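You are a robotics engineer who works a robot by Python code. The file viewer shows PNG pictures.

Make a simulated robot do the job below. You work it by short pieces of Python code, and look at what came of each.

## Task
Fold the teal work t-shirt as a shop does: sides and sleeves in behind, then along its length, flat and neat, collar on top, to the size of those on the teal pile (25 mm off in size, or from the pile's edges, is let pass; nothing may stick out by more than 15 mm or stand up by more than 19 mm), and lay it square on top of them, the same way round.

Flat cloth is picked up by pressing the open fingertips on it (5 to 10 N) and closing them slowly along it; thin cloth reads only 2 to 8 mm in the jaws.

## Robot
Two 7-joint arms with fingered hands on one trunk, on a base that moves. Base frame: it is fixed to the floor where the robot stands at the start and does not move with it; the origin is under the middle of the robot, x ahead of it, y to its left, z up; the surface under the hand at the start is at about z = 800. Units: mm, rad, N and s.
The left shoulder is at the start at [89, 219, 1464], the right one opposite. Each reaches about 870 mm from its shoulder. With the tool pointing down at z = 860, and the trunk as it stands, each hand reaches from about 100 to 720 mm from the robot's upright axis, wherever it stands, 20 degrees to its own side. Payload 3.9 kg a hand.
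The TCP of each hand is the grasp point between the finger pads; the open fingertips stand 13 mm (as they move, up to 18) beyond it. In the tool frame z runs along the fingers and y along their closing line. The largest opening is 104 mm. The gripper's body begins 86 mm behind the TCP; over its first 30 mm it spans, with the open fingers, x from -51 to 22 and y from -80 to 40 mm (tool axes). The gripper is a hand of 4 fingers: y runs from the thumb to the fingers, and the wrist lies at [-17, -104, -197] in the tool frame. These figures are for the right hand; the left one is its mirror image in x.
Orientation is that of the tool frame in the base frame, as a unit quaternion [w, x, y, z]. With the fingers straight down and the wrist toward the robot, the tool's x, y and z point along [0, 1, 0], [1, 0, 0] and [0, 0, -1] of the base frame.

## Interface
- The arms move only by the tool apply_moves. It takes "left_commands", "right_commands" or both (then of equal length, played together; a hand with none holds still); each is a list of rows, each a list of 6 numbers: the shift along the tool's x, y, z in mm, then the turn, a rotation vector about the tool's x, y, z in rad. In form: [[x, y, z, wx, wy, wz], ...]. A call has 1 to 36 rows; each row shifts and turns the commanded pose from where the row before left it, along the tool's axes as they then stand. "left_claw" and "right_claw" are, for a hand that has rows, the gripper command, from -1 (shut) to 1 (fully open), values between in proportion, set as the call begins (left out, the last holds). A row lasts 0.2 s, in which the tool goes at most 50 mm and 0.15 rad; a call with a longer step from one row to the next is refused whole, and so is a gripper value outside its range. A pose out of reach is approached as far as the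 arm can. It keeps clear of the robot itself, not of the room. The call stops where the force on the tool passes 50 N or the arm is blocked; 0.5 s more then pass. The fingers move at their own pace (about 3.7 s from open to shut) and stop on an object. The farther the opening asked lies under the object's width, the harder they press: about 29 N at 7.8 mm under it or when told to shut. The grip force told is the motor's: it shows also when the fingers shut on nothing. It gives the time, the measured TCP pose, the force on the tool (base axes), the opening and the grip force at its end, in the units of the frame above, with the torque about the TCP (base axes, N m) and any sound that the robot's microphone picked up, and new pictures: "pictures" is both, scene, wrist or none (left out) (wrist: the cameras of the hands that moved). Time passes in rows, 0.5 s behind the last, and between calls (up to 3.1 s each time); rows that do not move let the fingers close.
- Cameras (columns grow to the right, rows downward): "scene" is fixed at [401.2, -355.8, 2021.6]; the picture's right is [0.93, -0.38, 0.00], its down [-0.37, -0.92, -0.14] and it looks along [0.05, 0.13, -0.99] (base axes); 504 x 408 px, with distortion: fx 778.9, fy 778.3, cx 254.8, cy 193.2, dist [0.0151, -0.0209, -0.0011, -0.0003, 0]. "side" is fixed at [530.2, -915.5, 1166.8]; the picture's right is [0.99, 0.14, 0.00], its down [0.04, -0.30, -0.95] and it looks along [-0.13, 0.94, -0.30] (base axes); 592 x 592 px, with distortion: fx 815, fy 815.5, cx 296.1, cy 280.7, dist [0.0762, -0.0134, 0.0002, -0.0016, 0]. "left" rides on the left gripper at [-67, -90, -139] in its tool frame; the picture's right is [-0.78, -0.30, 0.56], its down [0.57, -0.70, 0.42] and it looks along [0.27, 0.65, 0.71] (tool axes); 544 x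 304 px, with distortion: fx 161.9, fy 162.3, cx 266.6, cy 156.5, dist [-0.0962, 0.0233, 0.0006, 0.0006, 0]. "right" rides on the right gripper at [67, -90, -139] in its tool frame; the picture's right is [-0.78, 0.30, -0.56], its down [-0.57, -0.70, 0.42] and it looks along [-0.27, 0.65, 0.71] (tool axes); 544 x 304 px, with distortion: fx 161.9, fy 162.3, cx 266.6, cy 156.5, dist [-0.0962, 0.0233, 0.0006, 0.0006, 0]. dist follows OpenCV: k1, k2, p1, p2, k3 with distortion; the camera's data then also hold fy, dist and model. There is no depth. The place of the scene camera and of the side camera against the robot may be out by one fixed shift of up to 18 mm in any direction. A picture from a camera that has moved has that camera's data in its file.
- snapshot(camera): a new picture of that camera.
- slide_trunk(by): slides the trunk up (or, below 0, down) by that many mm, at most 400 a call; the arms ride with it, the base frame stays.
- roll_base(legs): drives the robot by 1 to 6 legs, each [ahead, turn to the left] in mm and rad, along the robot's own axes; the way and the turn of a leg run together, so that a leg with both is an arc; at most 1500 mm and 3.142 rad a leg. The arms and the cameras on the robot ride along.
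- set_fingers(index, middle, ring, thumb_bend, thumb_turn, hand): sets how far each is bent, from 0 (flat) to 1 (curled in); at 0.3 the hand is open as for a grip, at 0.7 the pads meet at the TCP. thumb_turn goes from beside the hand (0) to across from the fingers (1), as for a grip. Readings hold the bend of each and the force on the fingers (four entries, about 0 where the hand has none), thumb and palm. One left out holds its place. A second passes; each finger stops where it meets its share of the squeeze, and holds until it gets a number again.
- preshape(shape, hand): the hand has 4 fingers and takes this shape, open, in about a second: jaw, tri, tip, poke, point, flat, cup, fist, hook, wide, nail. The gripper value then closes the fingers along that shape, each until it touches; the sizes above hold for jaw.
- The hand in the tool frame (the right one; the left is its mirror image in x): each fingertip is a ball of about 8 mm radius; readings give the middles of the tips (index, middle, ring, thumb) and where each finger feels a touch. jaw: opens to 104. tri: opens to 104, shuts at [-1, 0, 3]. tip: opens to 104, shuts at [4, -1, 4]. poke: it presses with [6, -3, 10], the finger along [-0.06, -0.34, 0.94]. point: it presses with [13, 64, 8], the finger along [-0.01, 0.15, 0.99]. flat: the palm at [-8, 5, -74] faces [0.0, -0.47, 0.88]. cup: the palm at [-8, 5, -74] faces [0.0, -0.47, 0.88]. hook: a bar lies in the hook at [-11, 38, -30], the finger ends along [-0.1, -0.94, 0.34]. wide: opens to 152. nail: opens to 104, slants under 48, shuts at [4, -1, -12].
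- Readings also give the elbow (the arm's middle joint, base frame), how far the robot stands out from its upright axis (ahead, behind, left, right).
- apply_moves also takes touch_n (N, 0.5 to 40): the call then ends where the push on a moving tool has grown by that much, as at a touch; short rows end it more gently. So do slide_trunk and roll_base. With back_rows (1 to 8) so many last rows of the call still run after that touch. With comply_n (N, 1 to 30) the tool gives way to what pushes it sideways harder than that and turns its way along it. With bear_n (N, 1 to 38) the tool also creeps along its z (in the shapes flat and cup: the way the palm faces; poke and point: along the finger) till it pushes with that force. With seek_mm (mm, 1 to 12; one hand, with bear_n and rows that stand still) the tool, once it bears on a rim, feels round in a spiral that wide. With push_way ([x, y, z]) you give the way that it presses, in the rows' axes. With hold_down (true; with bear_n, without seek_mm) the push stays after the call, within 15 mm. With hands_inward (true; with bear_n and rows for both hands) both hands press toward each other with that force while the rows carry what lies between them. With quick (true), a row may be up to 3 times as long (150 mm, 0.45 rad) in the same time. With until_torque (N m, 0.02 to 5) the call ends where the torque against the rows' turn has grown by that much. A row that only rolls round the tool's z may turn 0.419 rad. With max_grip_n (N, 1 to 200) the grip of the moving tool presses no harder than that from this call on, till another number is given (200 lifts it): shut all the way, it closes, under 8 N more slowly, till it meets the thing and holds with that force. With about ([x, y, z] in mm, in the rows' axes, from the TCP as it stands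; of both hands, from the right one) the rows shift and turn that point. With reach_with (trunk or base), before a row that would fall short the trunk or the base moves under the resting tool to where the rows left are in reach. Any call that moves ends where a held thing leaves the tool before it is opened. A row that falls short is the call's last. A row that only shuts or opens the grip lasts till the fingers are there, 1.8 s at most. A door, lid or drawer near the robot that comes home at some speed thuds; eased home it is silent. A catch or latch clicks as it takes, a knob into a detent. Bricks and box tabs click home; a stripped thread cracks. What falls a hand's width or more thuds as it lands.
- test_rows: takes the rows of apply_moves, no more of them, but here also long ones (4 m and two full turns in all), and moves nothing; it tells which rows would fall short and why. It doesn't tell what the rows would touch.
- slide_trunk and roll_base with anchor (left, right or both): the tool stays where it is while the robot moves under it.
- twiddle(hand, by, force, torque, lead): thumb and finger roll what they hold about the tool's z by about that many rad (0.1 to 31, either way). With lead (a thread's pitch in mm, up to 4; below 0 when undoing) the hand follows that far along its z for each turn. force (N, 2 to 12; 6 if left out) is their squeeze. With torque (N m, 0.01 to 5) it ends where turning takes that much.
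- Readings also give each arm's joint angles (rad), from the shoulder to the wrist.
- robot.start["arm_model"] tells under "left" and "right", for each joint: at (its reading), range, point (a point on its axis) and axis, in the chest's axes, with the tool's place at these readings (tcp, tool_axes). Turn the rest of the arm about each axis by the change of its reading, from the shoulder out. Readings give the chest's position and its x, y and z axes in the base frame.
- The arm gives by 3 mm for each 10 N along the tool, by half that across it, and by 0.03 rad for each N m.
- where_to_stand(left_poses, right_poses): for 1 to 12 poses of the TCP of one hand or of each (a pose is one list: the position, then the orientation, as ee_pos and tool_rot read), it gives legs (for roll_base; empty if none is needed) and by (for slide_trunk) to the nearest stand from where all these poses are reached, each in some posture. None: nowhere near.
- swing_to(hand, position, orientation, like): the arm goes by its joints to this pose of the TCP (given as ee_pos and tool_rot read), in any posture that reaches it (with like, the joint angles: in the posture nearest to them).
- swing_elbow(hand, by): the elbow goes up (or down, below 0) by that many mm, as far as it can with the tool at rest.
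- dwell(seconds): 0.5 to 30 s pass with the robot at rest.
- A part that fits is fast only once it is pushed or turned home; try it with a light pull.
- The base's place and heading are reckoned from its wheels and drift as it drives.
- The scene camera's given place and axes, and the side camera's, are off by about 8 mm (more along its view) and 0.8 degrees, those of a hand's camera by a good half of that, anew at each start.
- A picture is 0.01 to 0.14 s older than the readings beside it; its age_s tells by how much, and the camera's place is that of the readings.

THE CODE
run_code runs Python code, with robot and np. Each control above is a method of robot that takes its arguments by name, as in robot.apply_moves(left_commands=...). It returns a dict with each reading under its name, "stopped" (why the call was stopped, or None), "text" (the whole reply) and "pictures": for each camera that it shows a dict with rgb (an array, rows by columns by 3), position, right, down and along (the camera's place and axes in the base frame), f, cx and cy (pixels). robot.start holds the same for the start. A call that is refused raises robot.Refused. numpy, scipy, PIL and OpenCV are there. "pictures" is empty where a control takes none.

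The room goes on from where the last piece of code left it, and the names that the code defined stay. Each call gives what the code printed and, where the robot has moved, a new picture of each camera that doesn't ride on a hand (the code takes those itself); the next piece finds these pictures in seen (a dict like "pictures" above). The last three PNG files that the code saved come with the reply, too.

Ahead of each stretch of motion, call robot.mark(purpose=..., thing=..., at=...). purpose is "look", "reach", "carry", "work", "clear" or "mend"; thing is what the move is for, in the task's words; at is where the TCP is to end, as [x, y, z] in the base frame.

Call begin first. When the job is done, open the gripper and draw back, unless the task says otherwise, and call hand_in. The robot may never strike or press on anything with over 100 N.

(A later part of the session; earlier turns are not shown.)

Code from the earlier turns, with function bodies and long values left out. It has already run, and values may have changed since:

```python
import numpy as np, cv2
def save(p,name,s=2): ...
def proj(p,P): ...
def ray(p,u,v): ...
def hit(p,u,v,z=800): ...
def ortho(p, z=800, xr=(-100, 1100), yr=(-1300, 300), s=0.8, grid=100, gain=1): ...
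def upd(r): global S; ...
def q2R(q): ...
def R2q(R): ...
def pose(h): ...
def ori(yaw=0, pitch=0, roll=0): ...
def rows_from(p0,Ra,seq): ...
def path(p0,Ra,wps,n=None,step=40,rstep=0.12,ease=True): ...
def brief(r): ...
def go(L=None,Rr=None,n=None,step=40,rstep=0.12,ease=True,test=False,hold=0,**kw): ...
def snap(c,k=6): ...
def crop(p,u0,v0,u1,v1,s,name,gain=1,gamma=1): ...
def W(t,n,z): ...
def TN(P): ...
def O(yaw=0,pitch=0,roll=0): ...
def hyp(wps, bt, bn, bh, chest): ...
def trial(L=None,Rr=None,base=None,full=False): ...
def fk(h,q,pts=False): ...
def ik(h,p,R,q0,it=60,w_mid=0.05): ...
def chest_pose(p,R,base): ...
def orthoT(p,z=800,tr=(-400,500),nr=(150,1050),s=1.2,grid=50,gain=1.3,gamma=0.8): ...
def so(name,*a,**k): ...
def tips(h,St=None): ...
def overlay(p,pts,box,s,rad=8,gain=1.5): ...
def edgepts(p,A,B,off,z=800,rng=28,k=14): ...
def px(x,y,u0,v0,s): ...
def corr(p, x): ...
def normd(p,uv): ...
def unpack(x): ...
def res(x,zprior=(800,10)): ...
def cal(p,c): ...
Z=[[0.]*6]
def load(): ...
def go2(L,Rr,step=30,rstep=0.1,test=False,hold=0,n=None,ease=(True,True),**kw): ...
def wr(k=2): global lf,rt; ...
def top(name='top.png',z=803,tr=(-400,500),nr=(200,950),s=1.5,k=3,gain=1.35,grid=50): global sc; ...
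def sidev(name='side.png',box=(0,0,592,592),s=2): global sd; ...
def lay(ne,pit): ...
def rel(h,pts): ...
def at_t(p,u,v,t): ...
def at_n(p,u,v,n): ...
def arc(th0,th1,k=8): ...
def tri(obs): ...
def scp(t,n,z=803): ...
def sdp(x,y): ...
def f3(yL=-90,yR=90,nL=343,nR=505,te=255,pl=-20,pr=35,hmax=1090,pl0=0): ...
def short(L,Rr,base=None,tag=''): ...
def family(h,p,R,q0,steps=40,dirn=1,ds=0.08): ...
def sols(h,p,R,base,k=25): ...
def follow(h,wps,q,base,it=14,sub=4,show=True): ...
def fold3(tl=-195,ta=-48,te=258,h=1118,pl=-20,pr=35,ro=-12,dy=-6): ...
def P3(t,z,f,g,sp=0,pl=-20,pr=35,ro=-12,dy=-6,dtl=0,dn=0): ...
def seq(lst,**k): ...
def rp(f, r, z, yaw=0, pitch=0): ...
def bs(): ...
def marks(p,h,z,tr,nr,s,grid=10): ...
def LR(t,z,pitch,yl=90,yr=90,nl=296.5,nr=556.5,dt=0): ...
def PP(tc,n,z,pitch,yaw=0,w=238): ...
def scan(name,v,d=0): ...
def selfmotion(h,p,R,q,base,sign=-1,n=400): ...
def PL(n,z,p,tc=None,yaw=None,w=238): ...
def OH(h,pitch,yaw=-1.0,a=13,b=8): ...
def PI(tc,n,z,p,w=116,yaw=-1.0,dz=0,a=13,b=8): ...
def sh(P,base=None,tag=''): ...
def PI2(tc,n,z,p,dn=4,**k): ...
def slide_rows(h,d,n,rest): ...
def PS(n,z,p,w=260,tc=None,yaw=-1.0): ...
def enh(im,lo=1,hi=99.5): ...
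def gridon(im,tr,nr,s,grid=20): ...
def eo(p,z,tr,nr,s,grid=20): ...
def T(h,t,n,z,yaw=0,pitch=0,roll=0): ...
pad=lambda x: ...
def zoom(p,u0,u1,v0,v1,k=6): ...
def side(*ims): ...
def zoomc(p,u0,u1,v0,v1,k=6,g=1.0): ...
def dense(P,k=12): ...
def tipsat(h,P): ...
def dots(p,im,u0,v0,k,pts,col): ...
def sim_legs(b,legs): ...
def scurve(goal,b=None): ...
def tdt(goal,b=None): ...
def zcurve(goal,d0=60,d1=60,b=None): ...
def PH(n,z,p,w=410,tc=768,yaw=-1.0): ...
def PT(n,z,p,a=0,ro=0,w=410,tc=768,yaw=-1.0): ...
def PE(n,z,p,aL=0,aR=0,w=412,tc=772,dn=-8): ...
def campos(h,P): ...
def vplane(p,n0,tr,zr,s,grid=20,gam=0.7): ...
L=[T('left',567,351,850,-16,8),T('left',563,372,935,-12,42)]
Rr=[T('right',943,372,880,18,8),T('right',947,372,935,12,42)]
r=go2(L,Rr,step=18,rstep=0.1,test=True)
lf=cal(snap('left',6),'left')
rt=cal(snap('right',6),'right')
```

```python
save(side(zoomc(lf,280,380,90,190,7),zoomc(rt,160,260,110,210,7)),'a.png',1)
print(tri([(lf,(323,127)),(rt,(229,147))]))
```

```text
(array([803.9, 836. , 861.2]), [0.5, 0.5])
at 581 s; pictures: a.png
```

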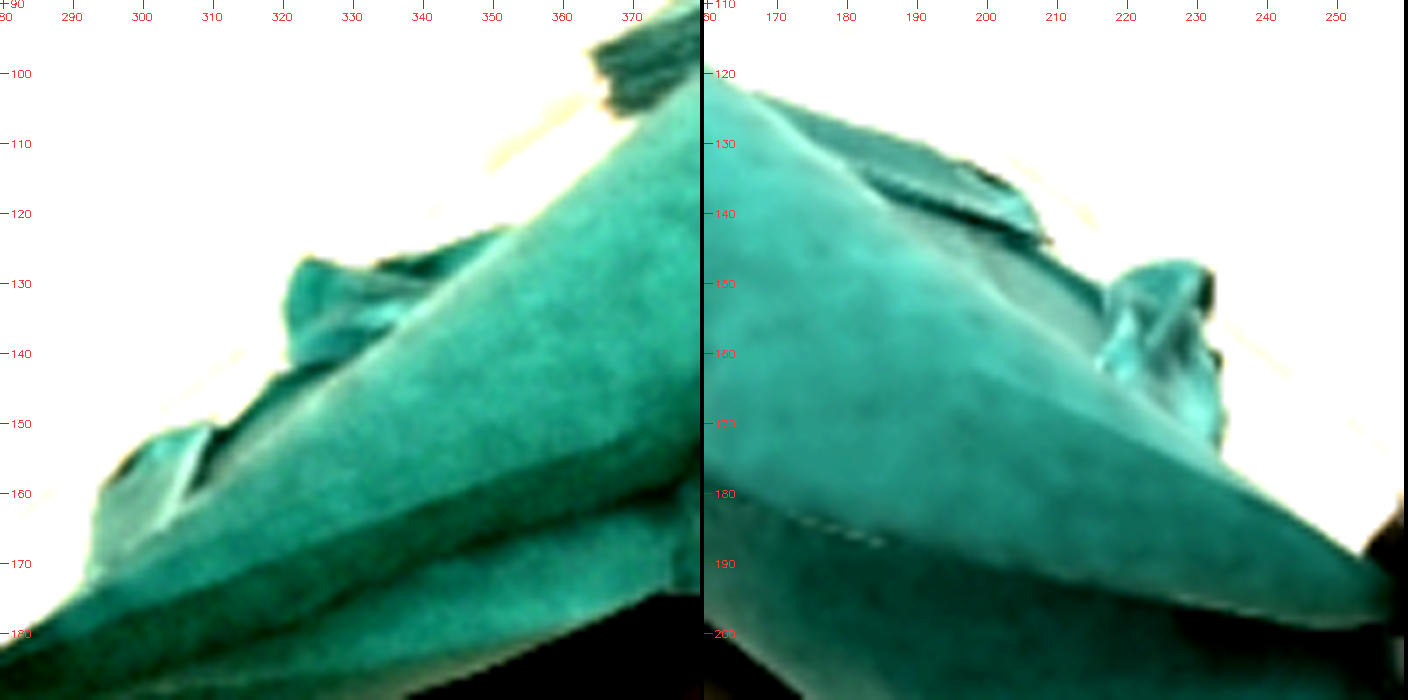

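```python
def PS(n,z,p,a=14): return T('left',563,n+3,z,-a,p),T('right',946,n-3,z,a,p)
P=[PS(352,882,30),PS(360,852,22),PS(382,826,16),PS(384,821,15)]
r=go2([p[0] for p in P],[p[1] for p in P],step=14,rstep=0.08,test=True)
if 'every row' in r['text']:
    robot.mark(purpose='mend',thing='shoulders of the teal t-shirt',at=list(map(float,W(563,345,820))))
    go2([p[0] for p in P],[p[1] for p in P],step=14,rstep=0.08);wr(2)
    save(side(eo(lf,806,(450,1000),(260,760),1.4,50),eo(rt,806,(500,1050),(260,760),1.4,50)),'o.png',1)
```

```text
12 every row is in reach
rows 12 stopped None t 583.8
left TN [563.  387.3 822. ] F [-0.   0.8 -1.7] M [  53.1 -143.5   75.5] cop y -30.5 cop x -82.3 tips z [818.9 820.4 822.1 816.8] w 0.0 [0.0, 0.1, 0.0, 0.0, 0.1, 0.0]
right TN [946.1 380.9 820.3] F [ 1.7  0.5 -0.6] M [  3.1 -81.2  30.1] cop y None cop x None tips z [816.6 816.5 818.9 815.5] w 0.0 [0.1, 0.0, 0.0, 0.0, 0.0, 0.0]
at 584 s; pictures: scene, side, wrists.png, o.png
```

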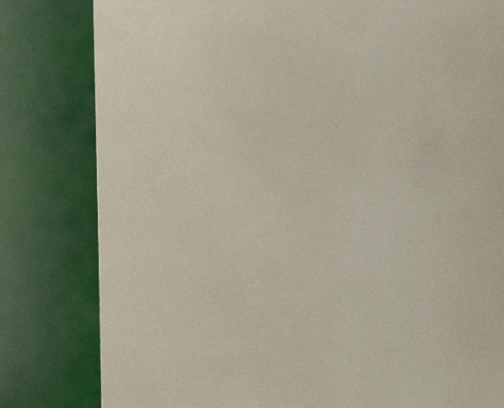

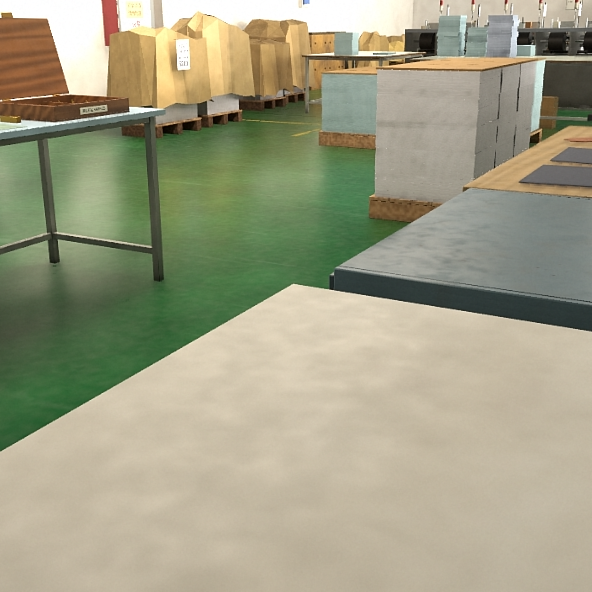

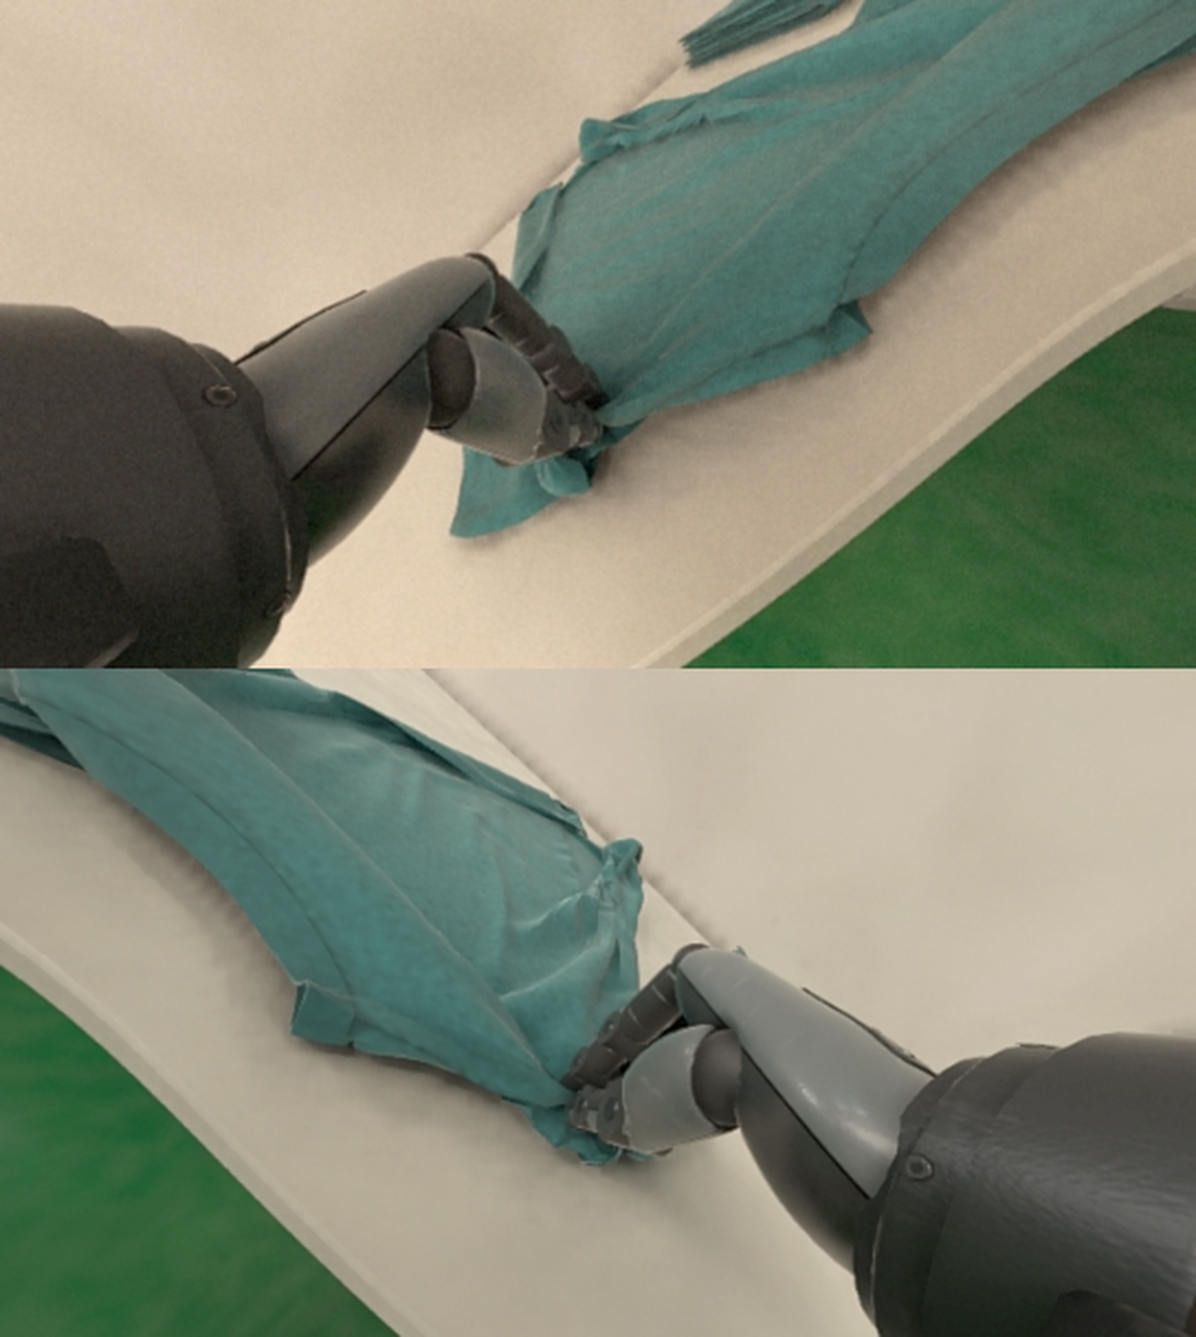

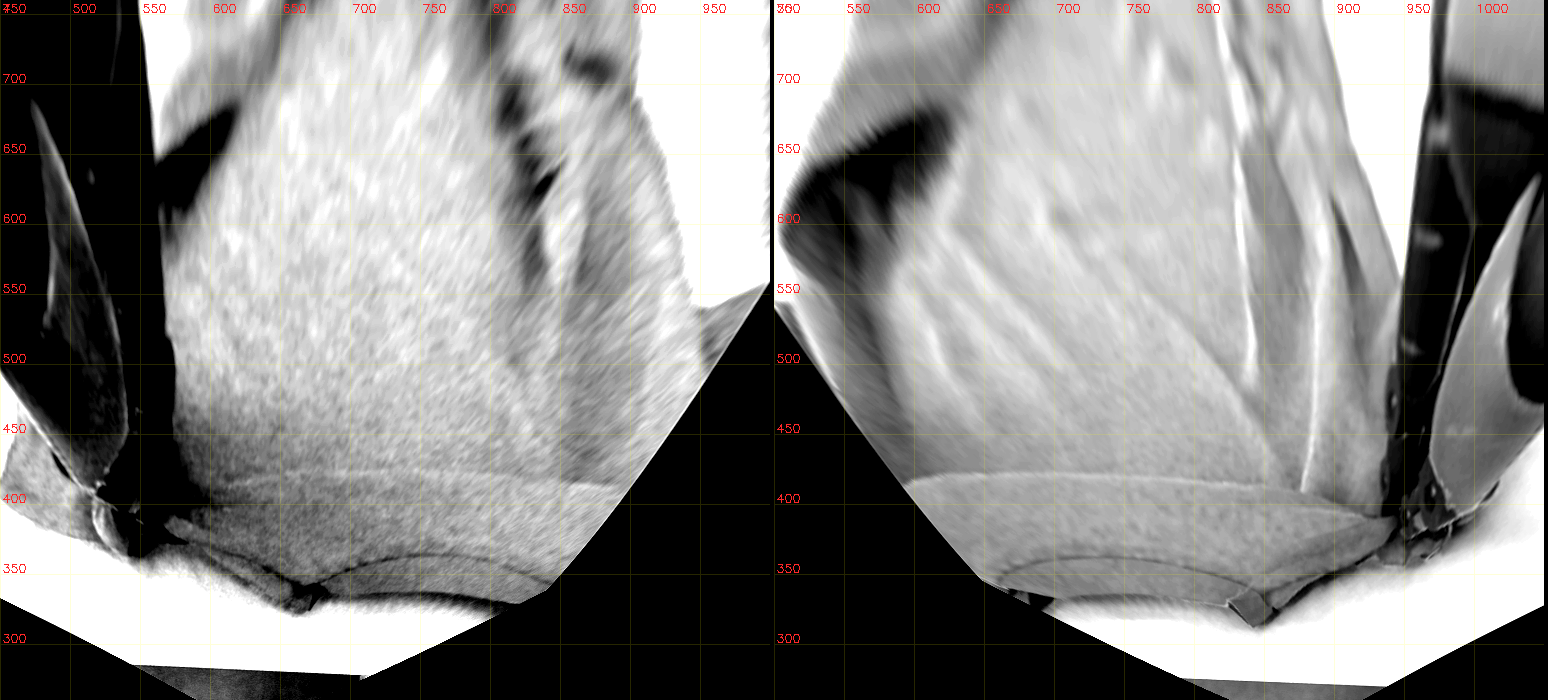

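```python
L=[T('left',562,388,850,-14,12),T('left',590,440,975,-10,-12)];Rr=[T('right',947,382,850,14,12),T('right',1000,440,975,10,-12)]
r=go2(L,Rr,step=30,rstep=0.1,test=True)
if 'every row' in r['text']:
    robot.mark(purpose='clear',thing='shoulders of the teal t-shirt',at=list(map(float,Rr[-1][0])))
    upd(robot.apply_moves(left_commands=slide_rows('left',W(0,0,7),5,0),right_commands=slide_rows('right',W(0,0,8),5,0),left_claw=-0.3,right_claw=-0.3))
    go2(L,Rr,step=30,rstep=0.1);wr(3)
    save(side(eo(lf,804,(380,1130),(250,1050),1.05,50),eo(rt,804,(380,1130),(250,1050),1.05,50)),'o.png',1)
```

```text
8 every row is in reach
rows 8 stopped None t 587.1
left TN [589.5 440.3 974.6] F [ 0.6  0.4 -0.3] M [ 40.4 -81.2  58.1] cop y None cop x None tips z [964.9 965.5 969.9 977.3] w 37.5 [0.0, 0.1, 0.1, 0.0, 0.0, 0.1]
right TN [1000.6  439.7  975.2] F [0.3 0.  0.3] M [ -9.9 -55.9  22. ] cop y None cop x None tips z [965.4 966.8 969.6 977.9] w 37.8 [0.0, 0.1, 0.1, 0.0, 0.0, 0.0]
at 587 s; pictures: scene, side, wrists.png, o.png
```

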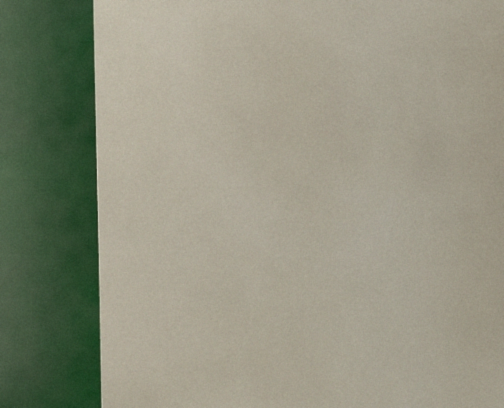

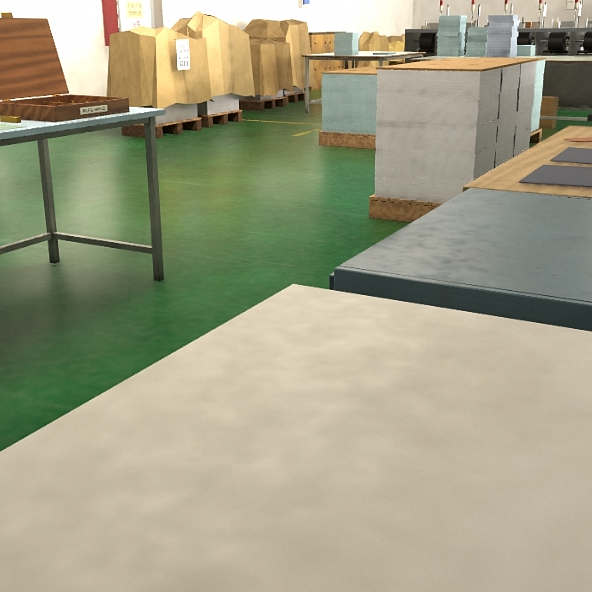

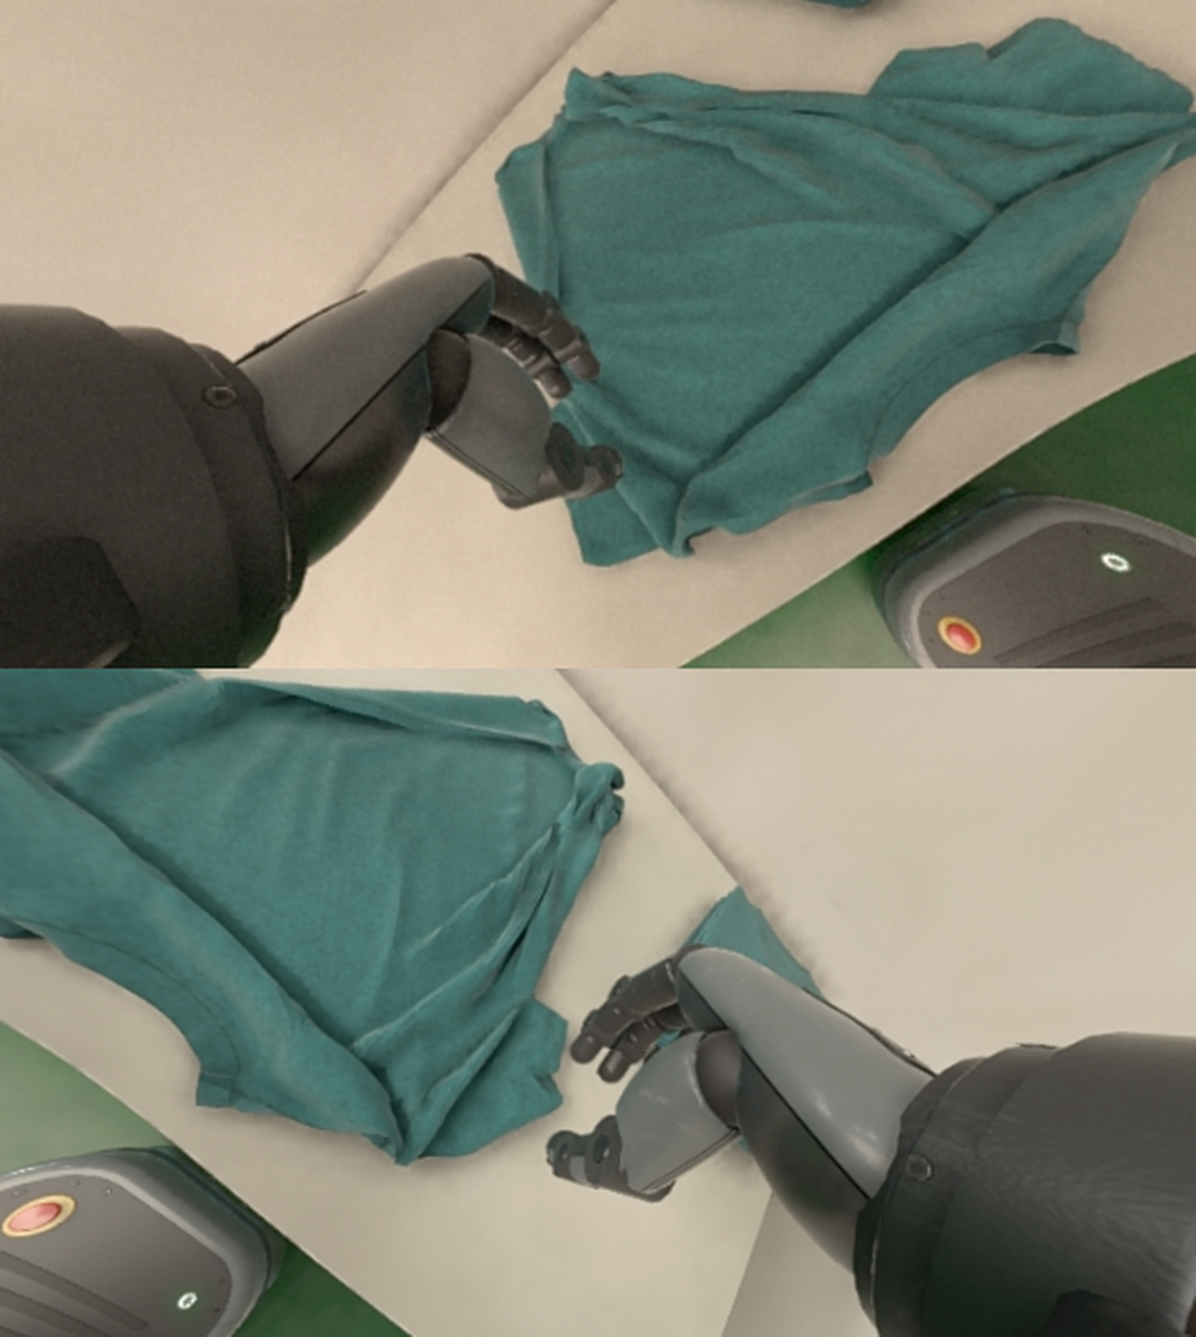

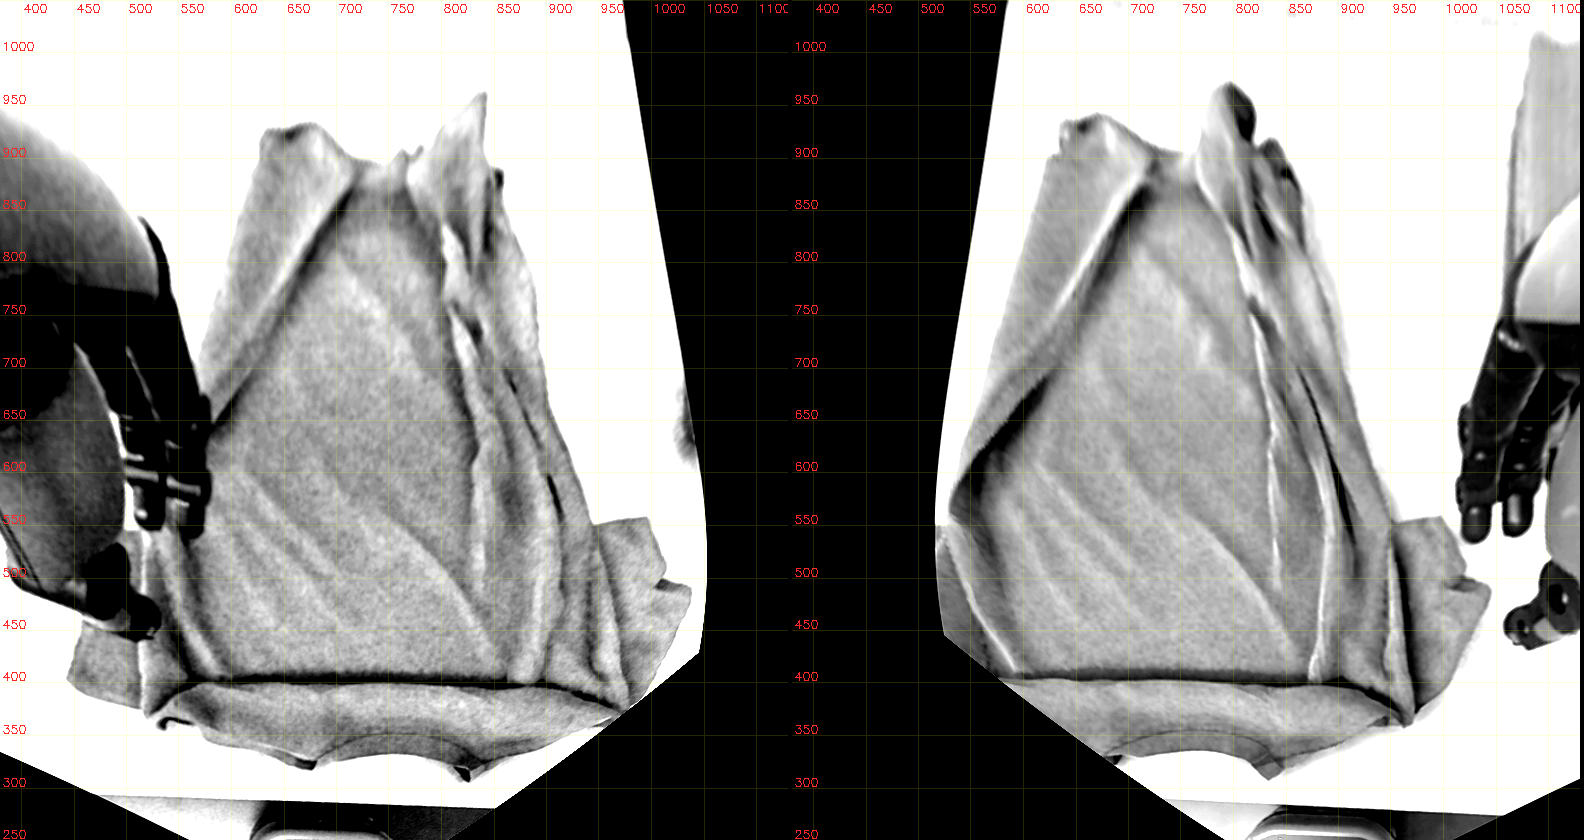

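```python
robot.mark(purpose='mend',thing='hem of the teal t-shirt',at=list(map(float,W(1012,830,975))))
r=upd(robot.roll_base(legs=[[398,0]]));print(r['stopped']);bs();load();wr(4)
save(side(eo(lf,804,(540,1000),(620,1040),1.7,20),eo(rt,804,(540,1000),(620,1040),1.7,20)),'o.png',1)
```

```text
None
base t,n [791.7 248.9] heading -2.0 chest 1248.5
left TN [606.5 841.6 974.5] F [ 0.5  0.5 -0.2] M [ 58.5 -71.3  45.8] cop y None cop x None tips z [964.8 965.4 969.9 977.2] w 37.5 [0.0, 0.0, 0.1, 0.0, 0.1, 0.1]
right TN [1017.2  840.   974.6] F [ 0.4 -0.1  0.5] M [-29.9 -52.5  21.2] cop y None cop x None tips z [964.8 966.3 969.1 977.2] w 37.8 [0.1, 0.0, 0.0, 0.1, 0.0, 0.1]
at 590 s; pictures: scene, side, wrists.png, o.png
```

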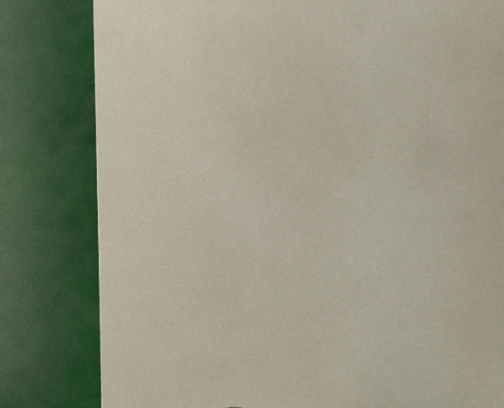

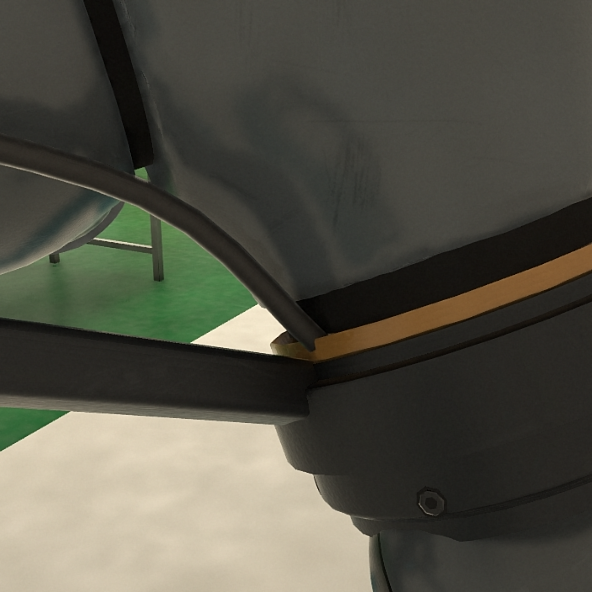

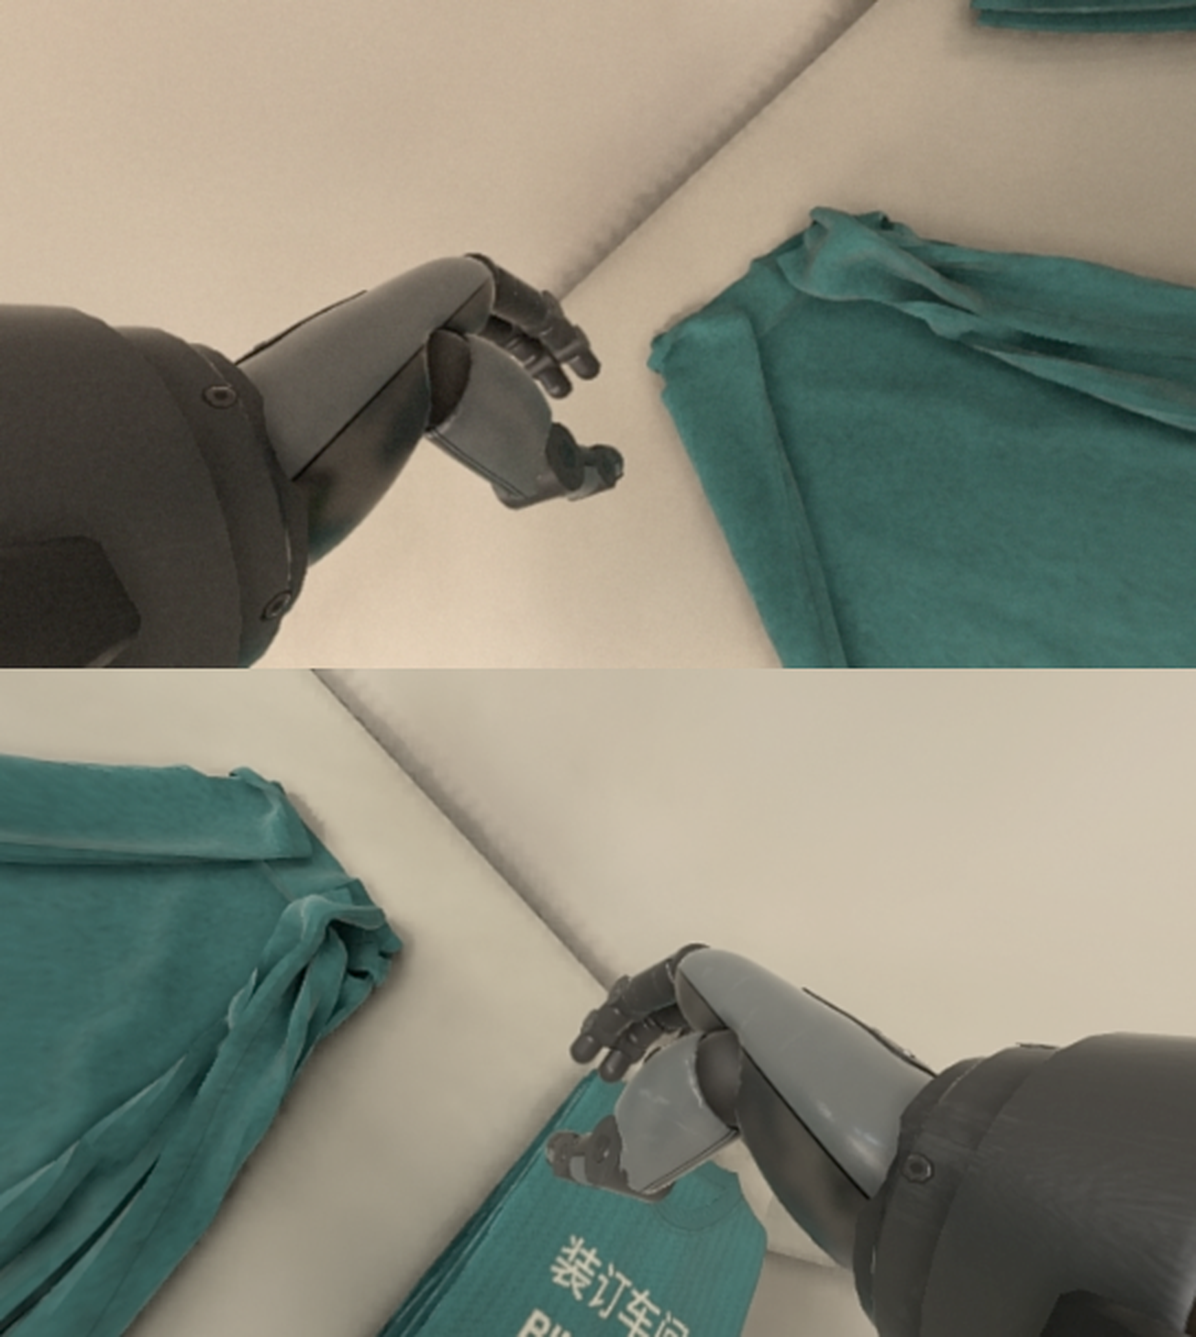

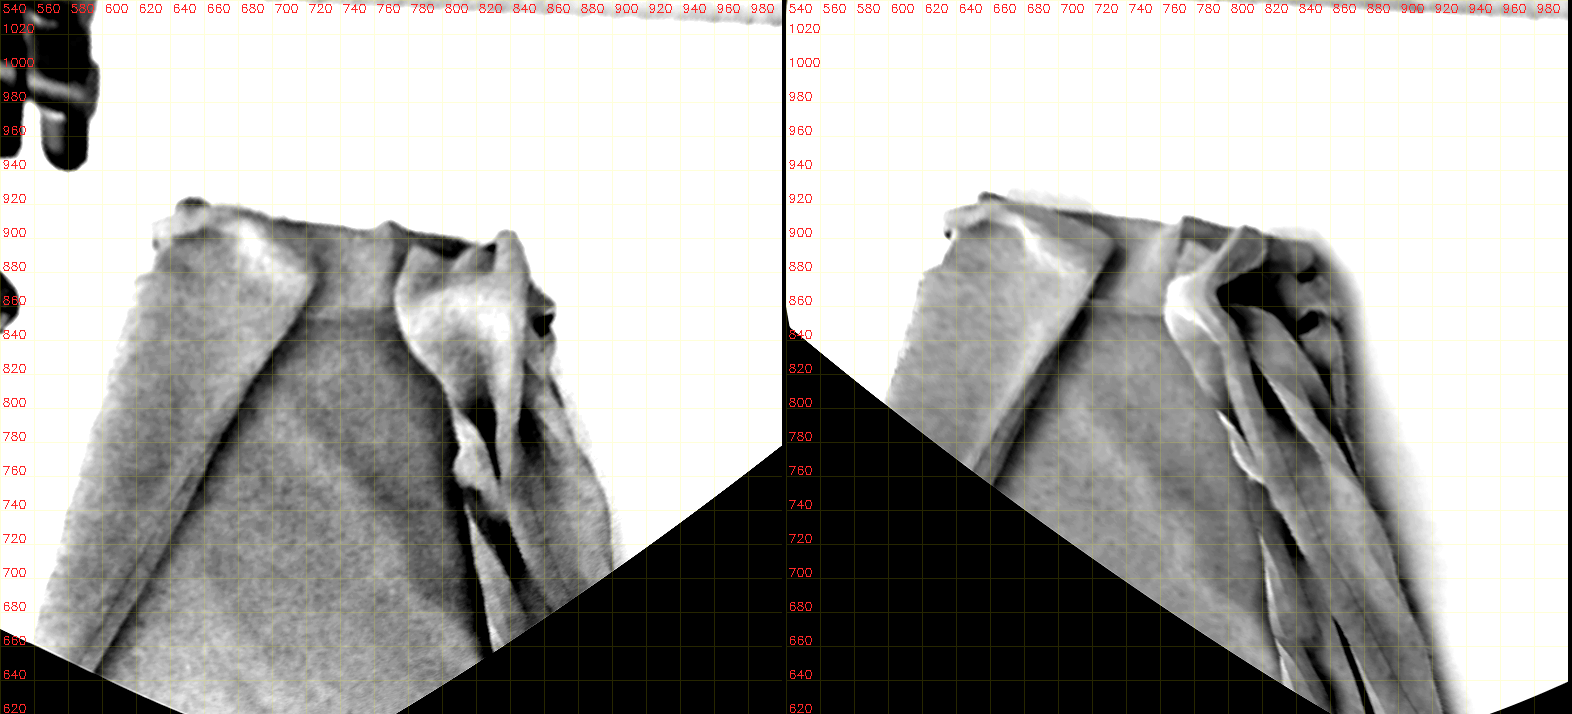

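```python
lf=cal(snap('left',8),'left');rt=cal(snap('right',8),'right')
save(zoomc(lf,285,450,80,200,8,0.9),'a.png',1)
save(zoomc(rt,60,200,30,200,7,0.9),'b.png',1)
print(TN(lf['position']),TN(rt['position']))
```

```text
[ 661.8  771.5 1131.4] [ 958.7  774.3 1135.4]
at 590 s; pictures: a.png, b.png
```

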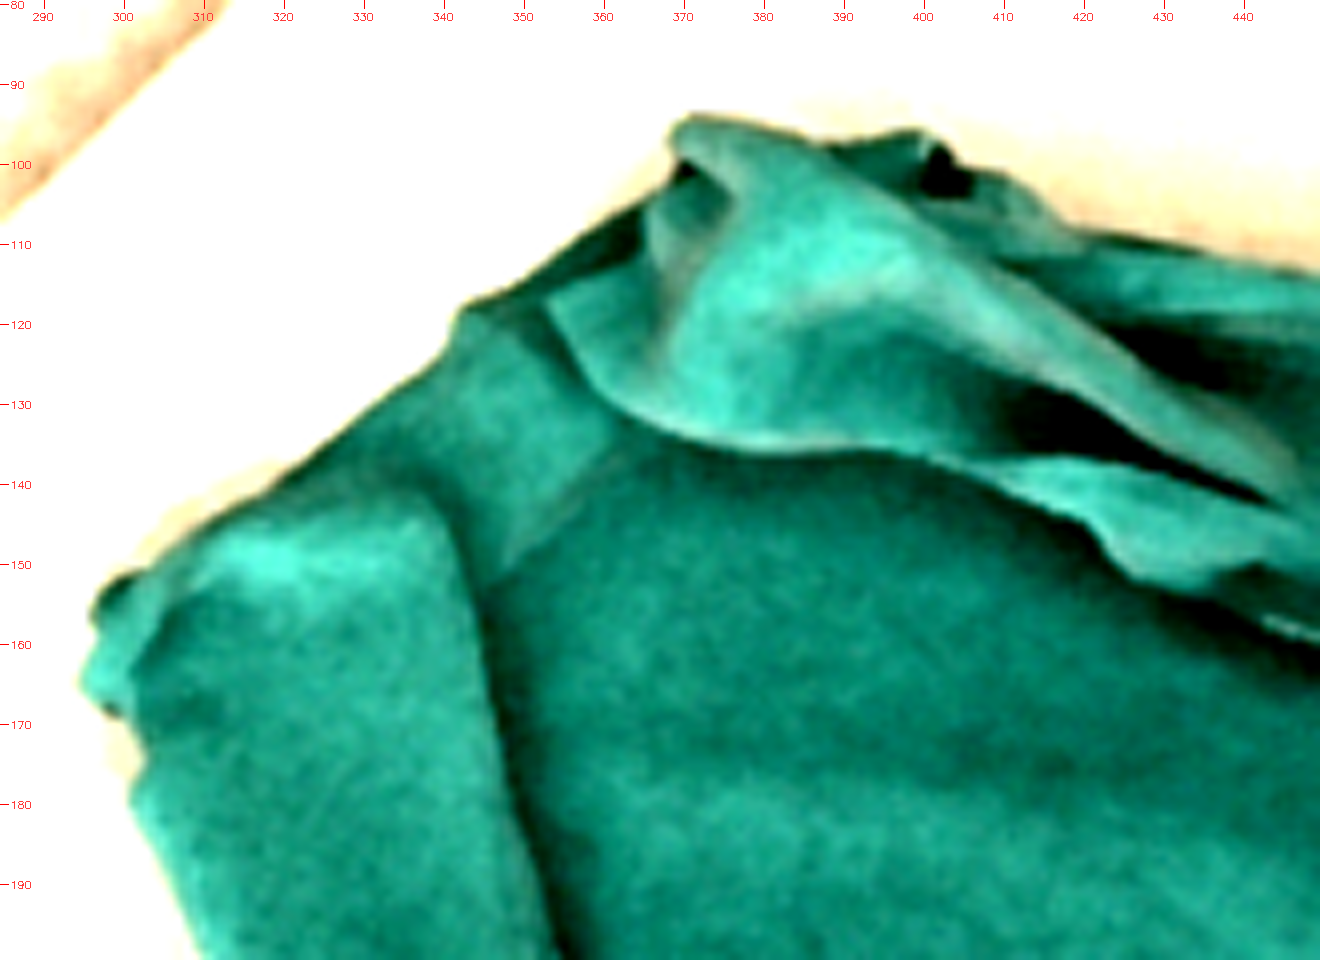

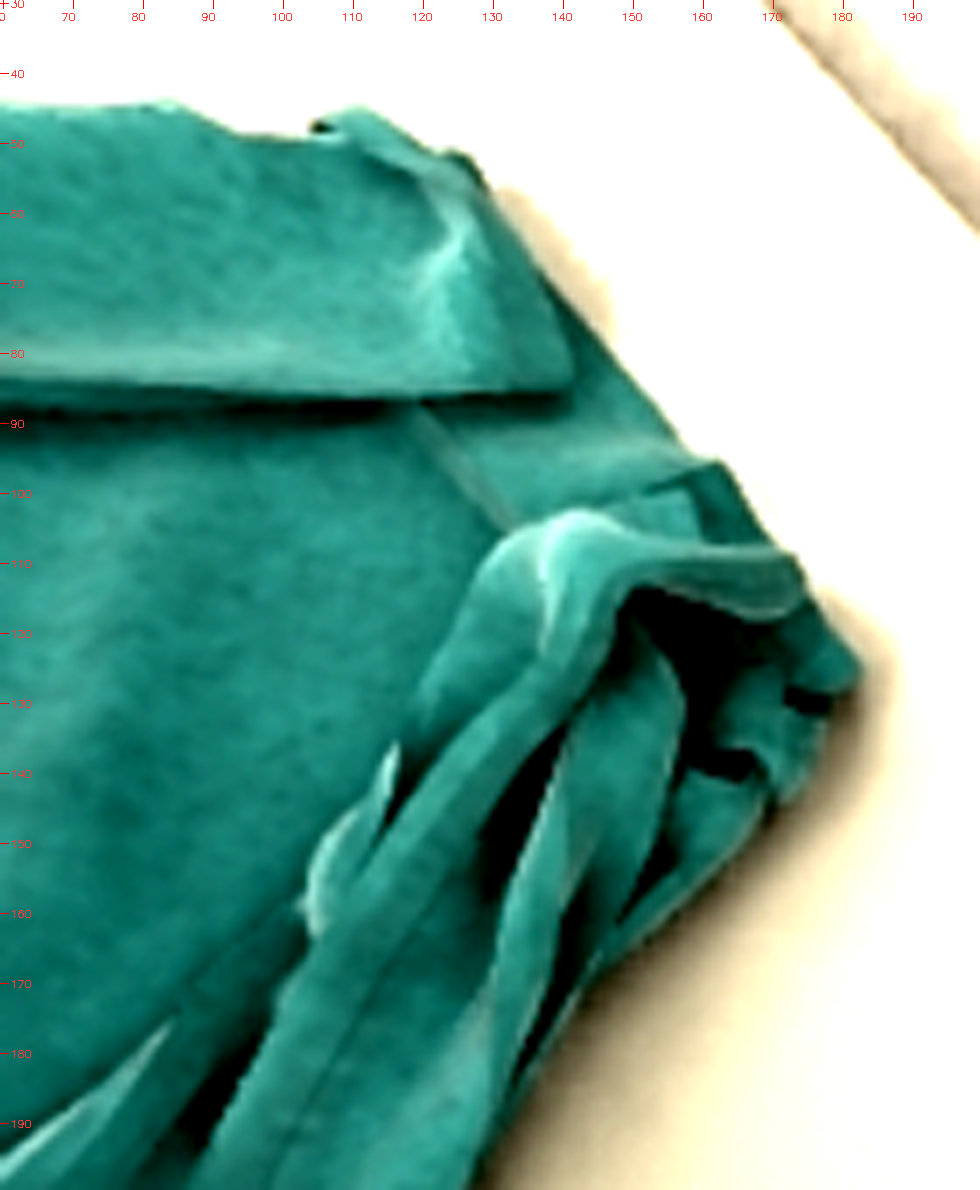

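```python
def match(pa,uv,pb,poly):
    poly=np.array(poly,float);best=None
    for i in range(len(poly)-1):
        for s in np.linspace(0,1,30):
            q=poly[i]*(1-s)+poly[i+1]*s;P,e=tri([(pa,uv),(pb,tuple(q))])
            d=ray(pa,*uv);d2=ray(pb,*q);nn=np.cross(d,d2);err=abs((pa['position']-pb['position'])@nn)/np.linalg.norm(nn)
            if best is None or err<best[0]: best=(err,P,q)
    return best
poly=[(146,112),(142,122),(127,137),(112,157),(102,172),(90,195),(78,220)]
for uv in[(395,108),(405,113),(415,120),(428,128),(442,138),(460,147),(480,153)]:
    b=match(lf,uv,rt,poly);print(uv,round(b[0],1),b[1],b[2].round())
for yaw in(60,75,90):
  for p in(0,15):
    short([T('left',625,790,830,-20,0)],[T('right',815,800,835,yaw,p)],None,str((yaw,p)))
    short([T('left',625,790,830,-20,0)],[T('right',975,830,850,yaw,p)],None,'   out')
```

```text
(395, 108) 0.1 [817.4 839.6 848.3] [143. 120.]
(405, 113) 0.3 [820.5 824.1 844.8] [136. 128.]
(415, 120) 0.4 [821.9 807.1 839.6] [128. 136.]
(428, 128) 0.5 [825.5 786.7 832.1] [119. 147.]
(442, 138) 0.4 [829.1 764.  821.1] [110. 161.]
(460, 147) 0.0 [835.8 739.6 811.7] [100. 176.]
(480, 153) 0.1 [844.5 719.  806.3] [ 92. 190.]
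(60, 0) None every row is in reach
   out None every row is in reach
(60, 15) None every row is in reach
   out None every row is in reach
(75, 0) None every row is in reach
   out None every row is in reach
(75, 15) None every row is in reach
   out None every row is in reach
(90, 0) None every row is in reach
   out None every row is in reach
(90, 15) None every row is in reach
   out None every row is in reach
at 590 s; pictures: scene, side
```

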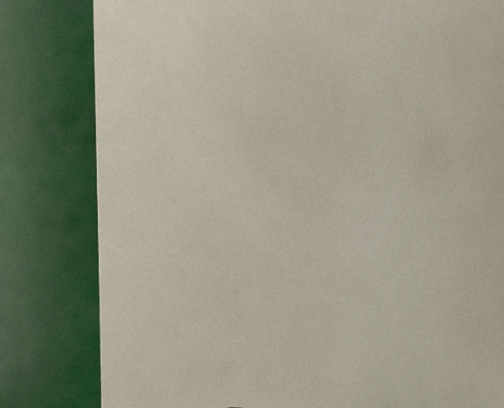

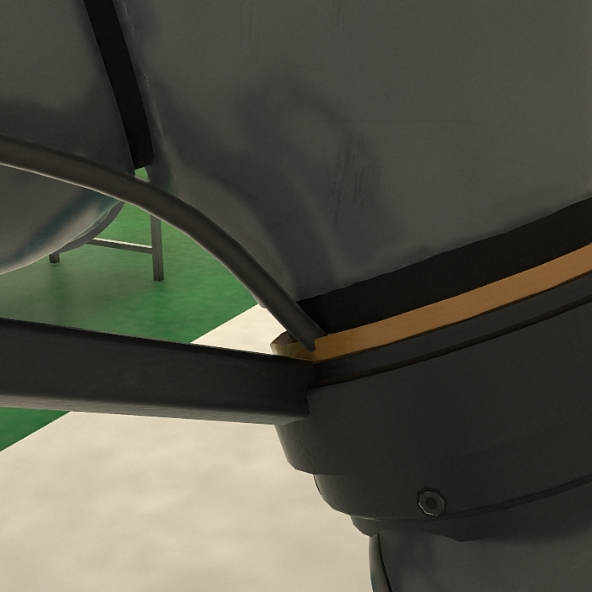

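```python
L=[T('left',590,800,900,-60,0)];Rr=[T('right',880,828,930,65,-2),T('right',823,824,880,92,0)]
L=[T('left',595,815,935,-40,-4)]+L
r=go2(L,Rr,step=35,rstep=0.13,test=True)
if 'every row' in r['text']:
    robot.mark(purpose='mend',thing='right side edge of the teal t-shirt',at=list(map(float,W(821,824,835))))
    go2(L,Rr,step=35,rstep=0.13,left_claw=-0.1);wr(3)
    print(TN(lf['position']),TN(rt['position']),[TN(x).round() for x in tips('right')])
    save(side(marks(lf,'right',840,(720,920),(720,920),3.5,20),marks(rt,'right',840,(720,920),(720,920),3.5,20)),'o.png',1)
```

```text
14 every row is in reach
rows 14 stopped None t 593.3
left TN [590.1 799.9 900.3] F [ 0.7 -0.1 -0.3] M [ -7.  -72.6  49.8] cop y None cop x None tips z [896.3 896.4 899.6 897.4] w 45.5 [0.0, 0.1, 0.0, 0.0, 0.0, 0.0]
right TN [823. 823. 881.] F [-0.5  0.6  0.2] M [ 65.2  73.9 -59.8] cop y None cop x None tips z [876.5 877.9 880.8 877.9] w 37.8 [0.0, 0.0, 0.0, 0.1, 0.0, 0.0]
[ 545.   696.4 1041.8] [ 913.2  757.3 1026.7] [array([797., 814., 876.]), array([797., 833., 878.]), array([796., 854., 881.]), array([850., 824., 878.])]
at 593 s; pictures: scene, side, wrists.png, o.png
```

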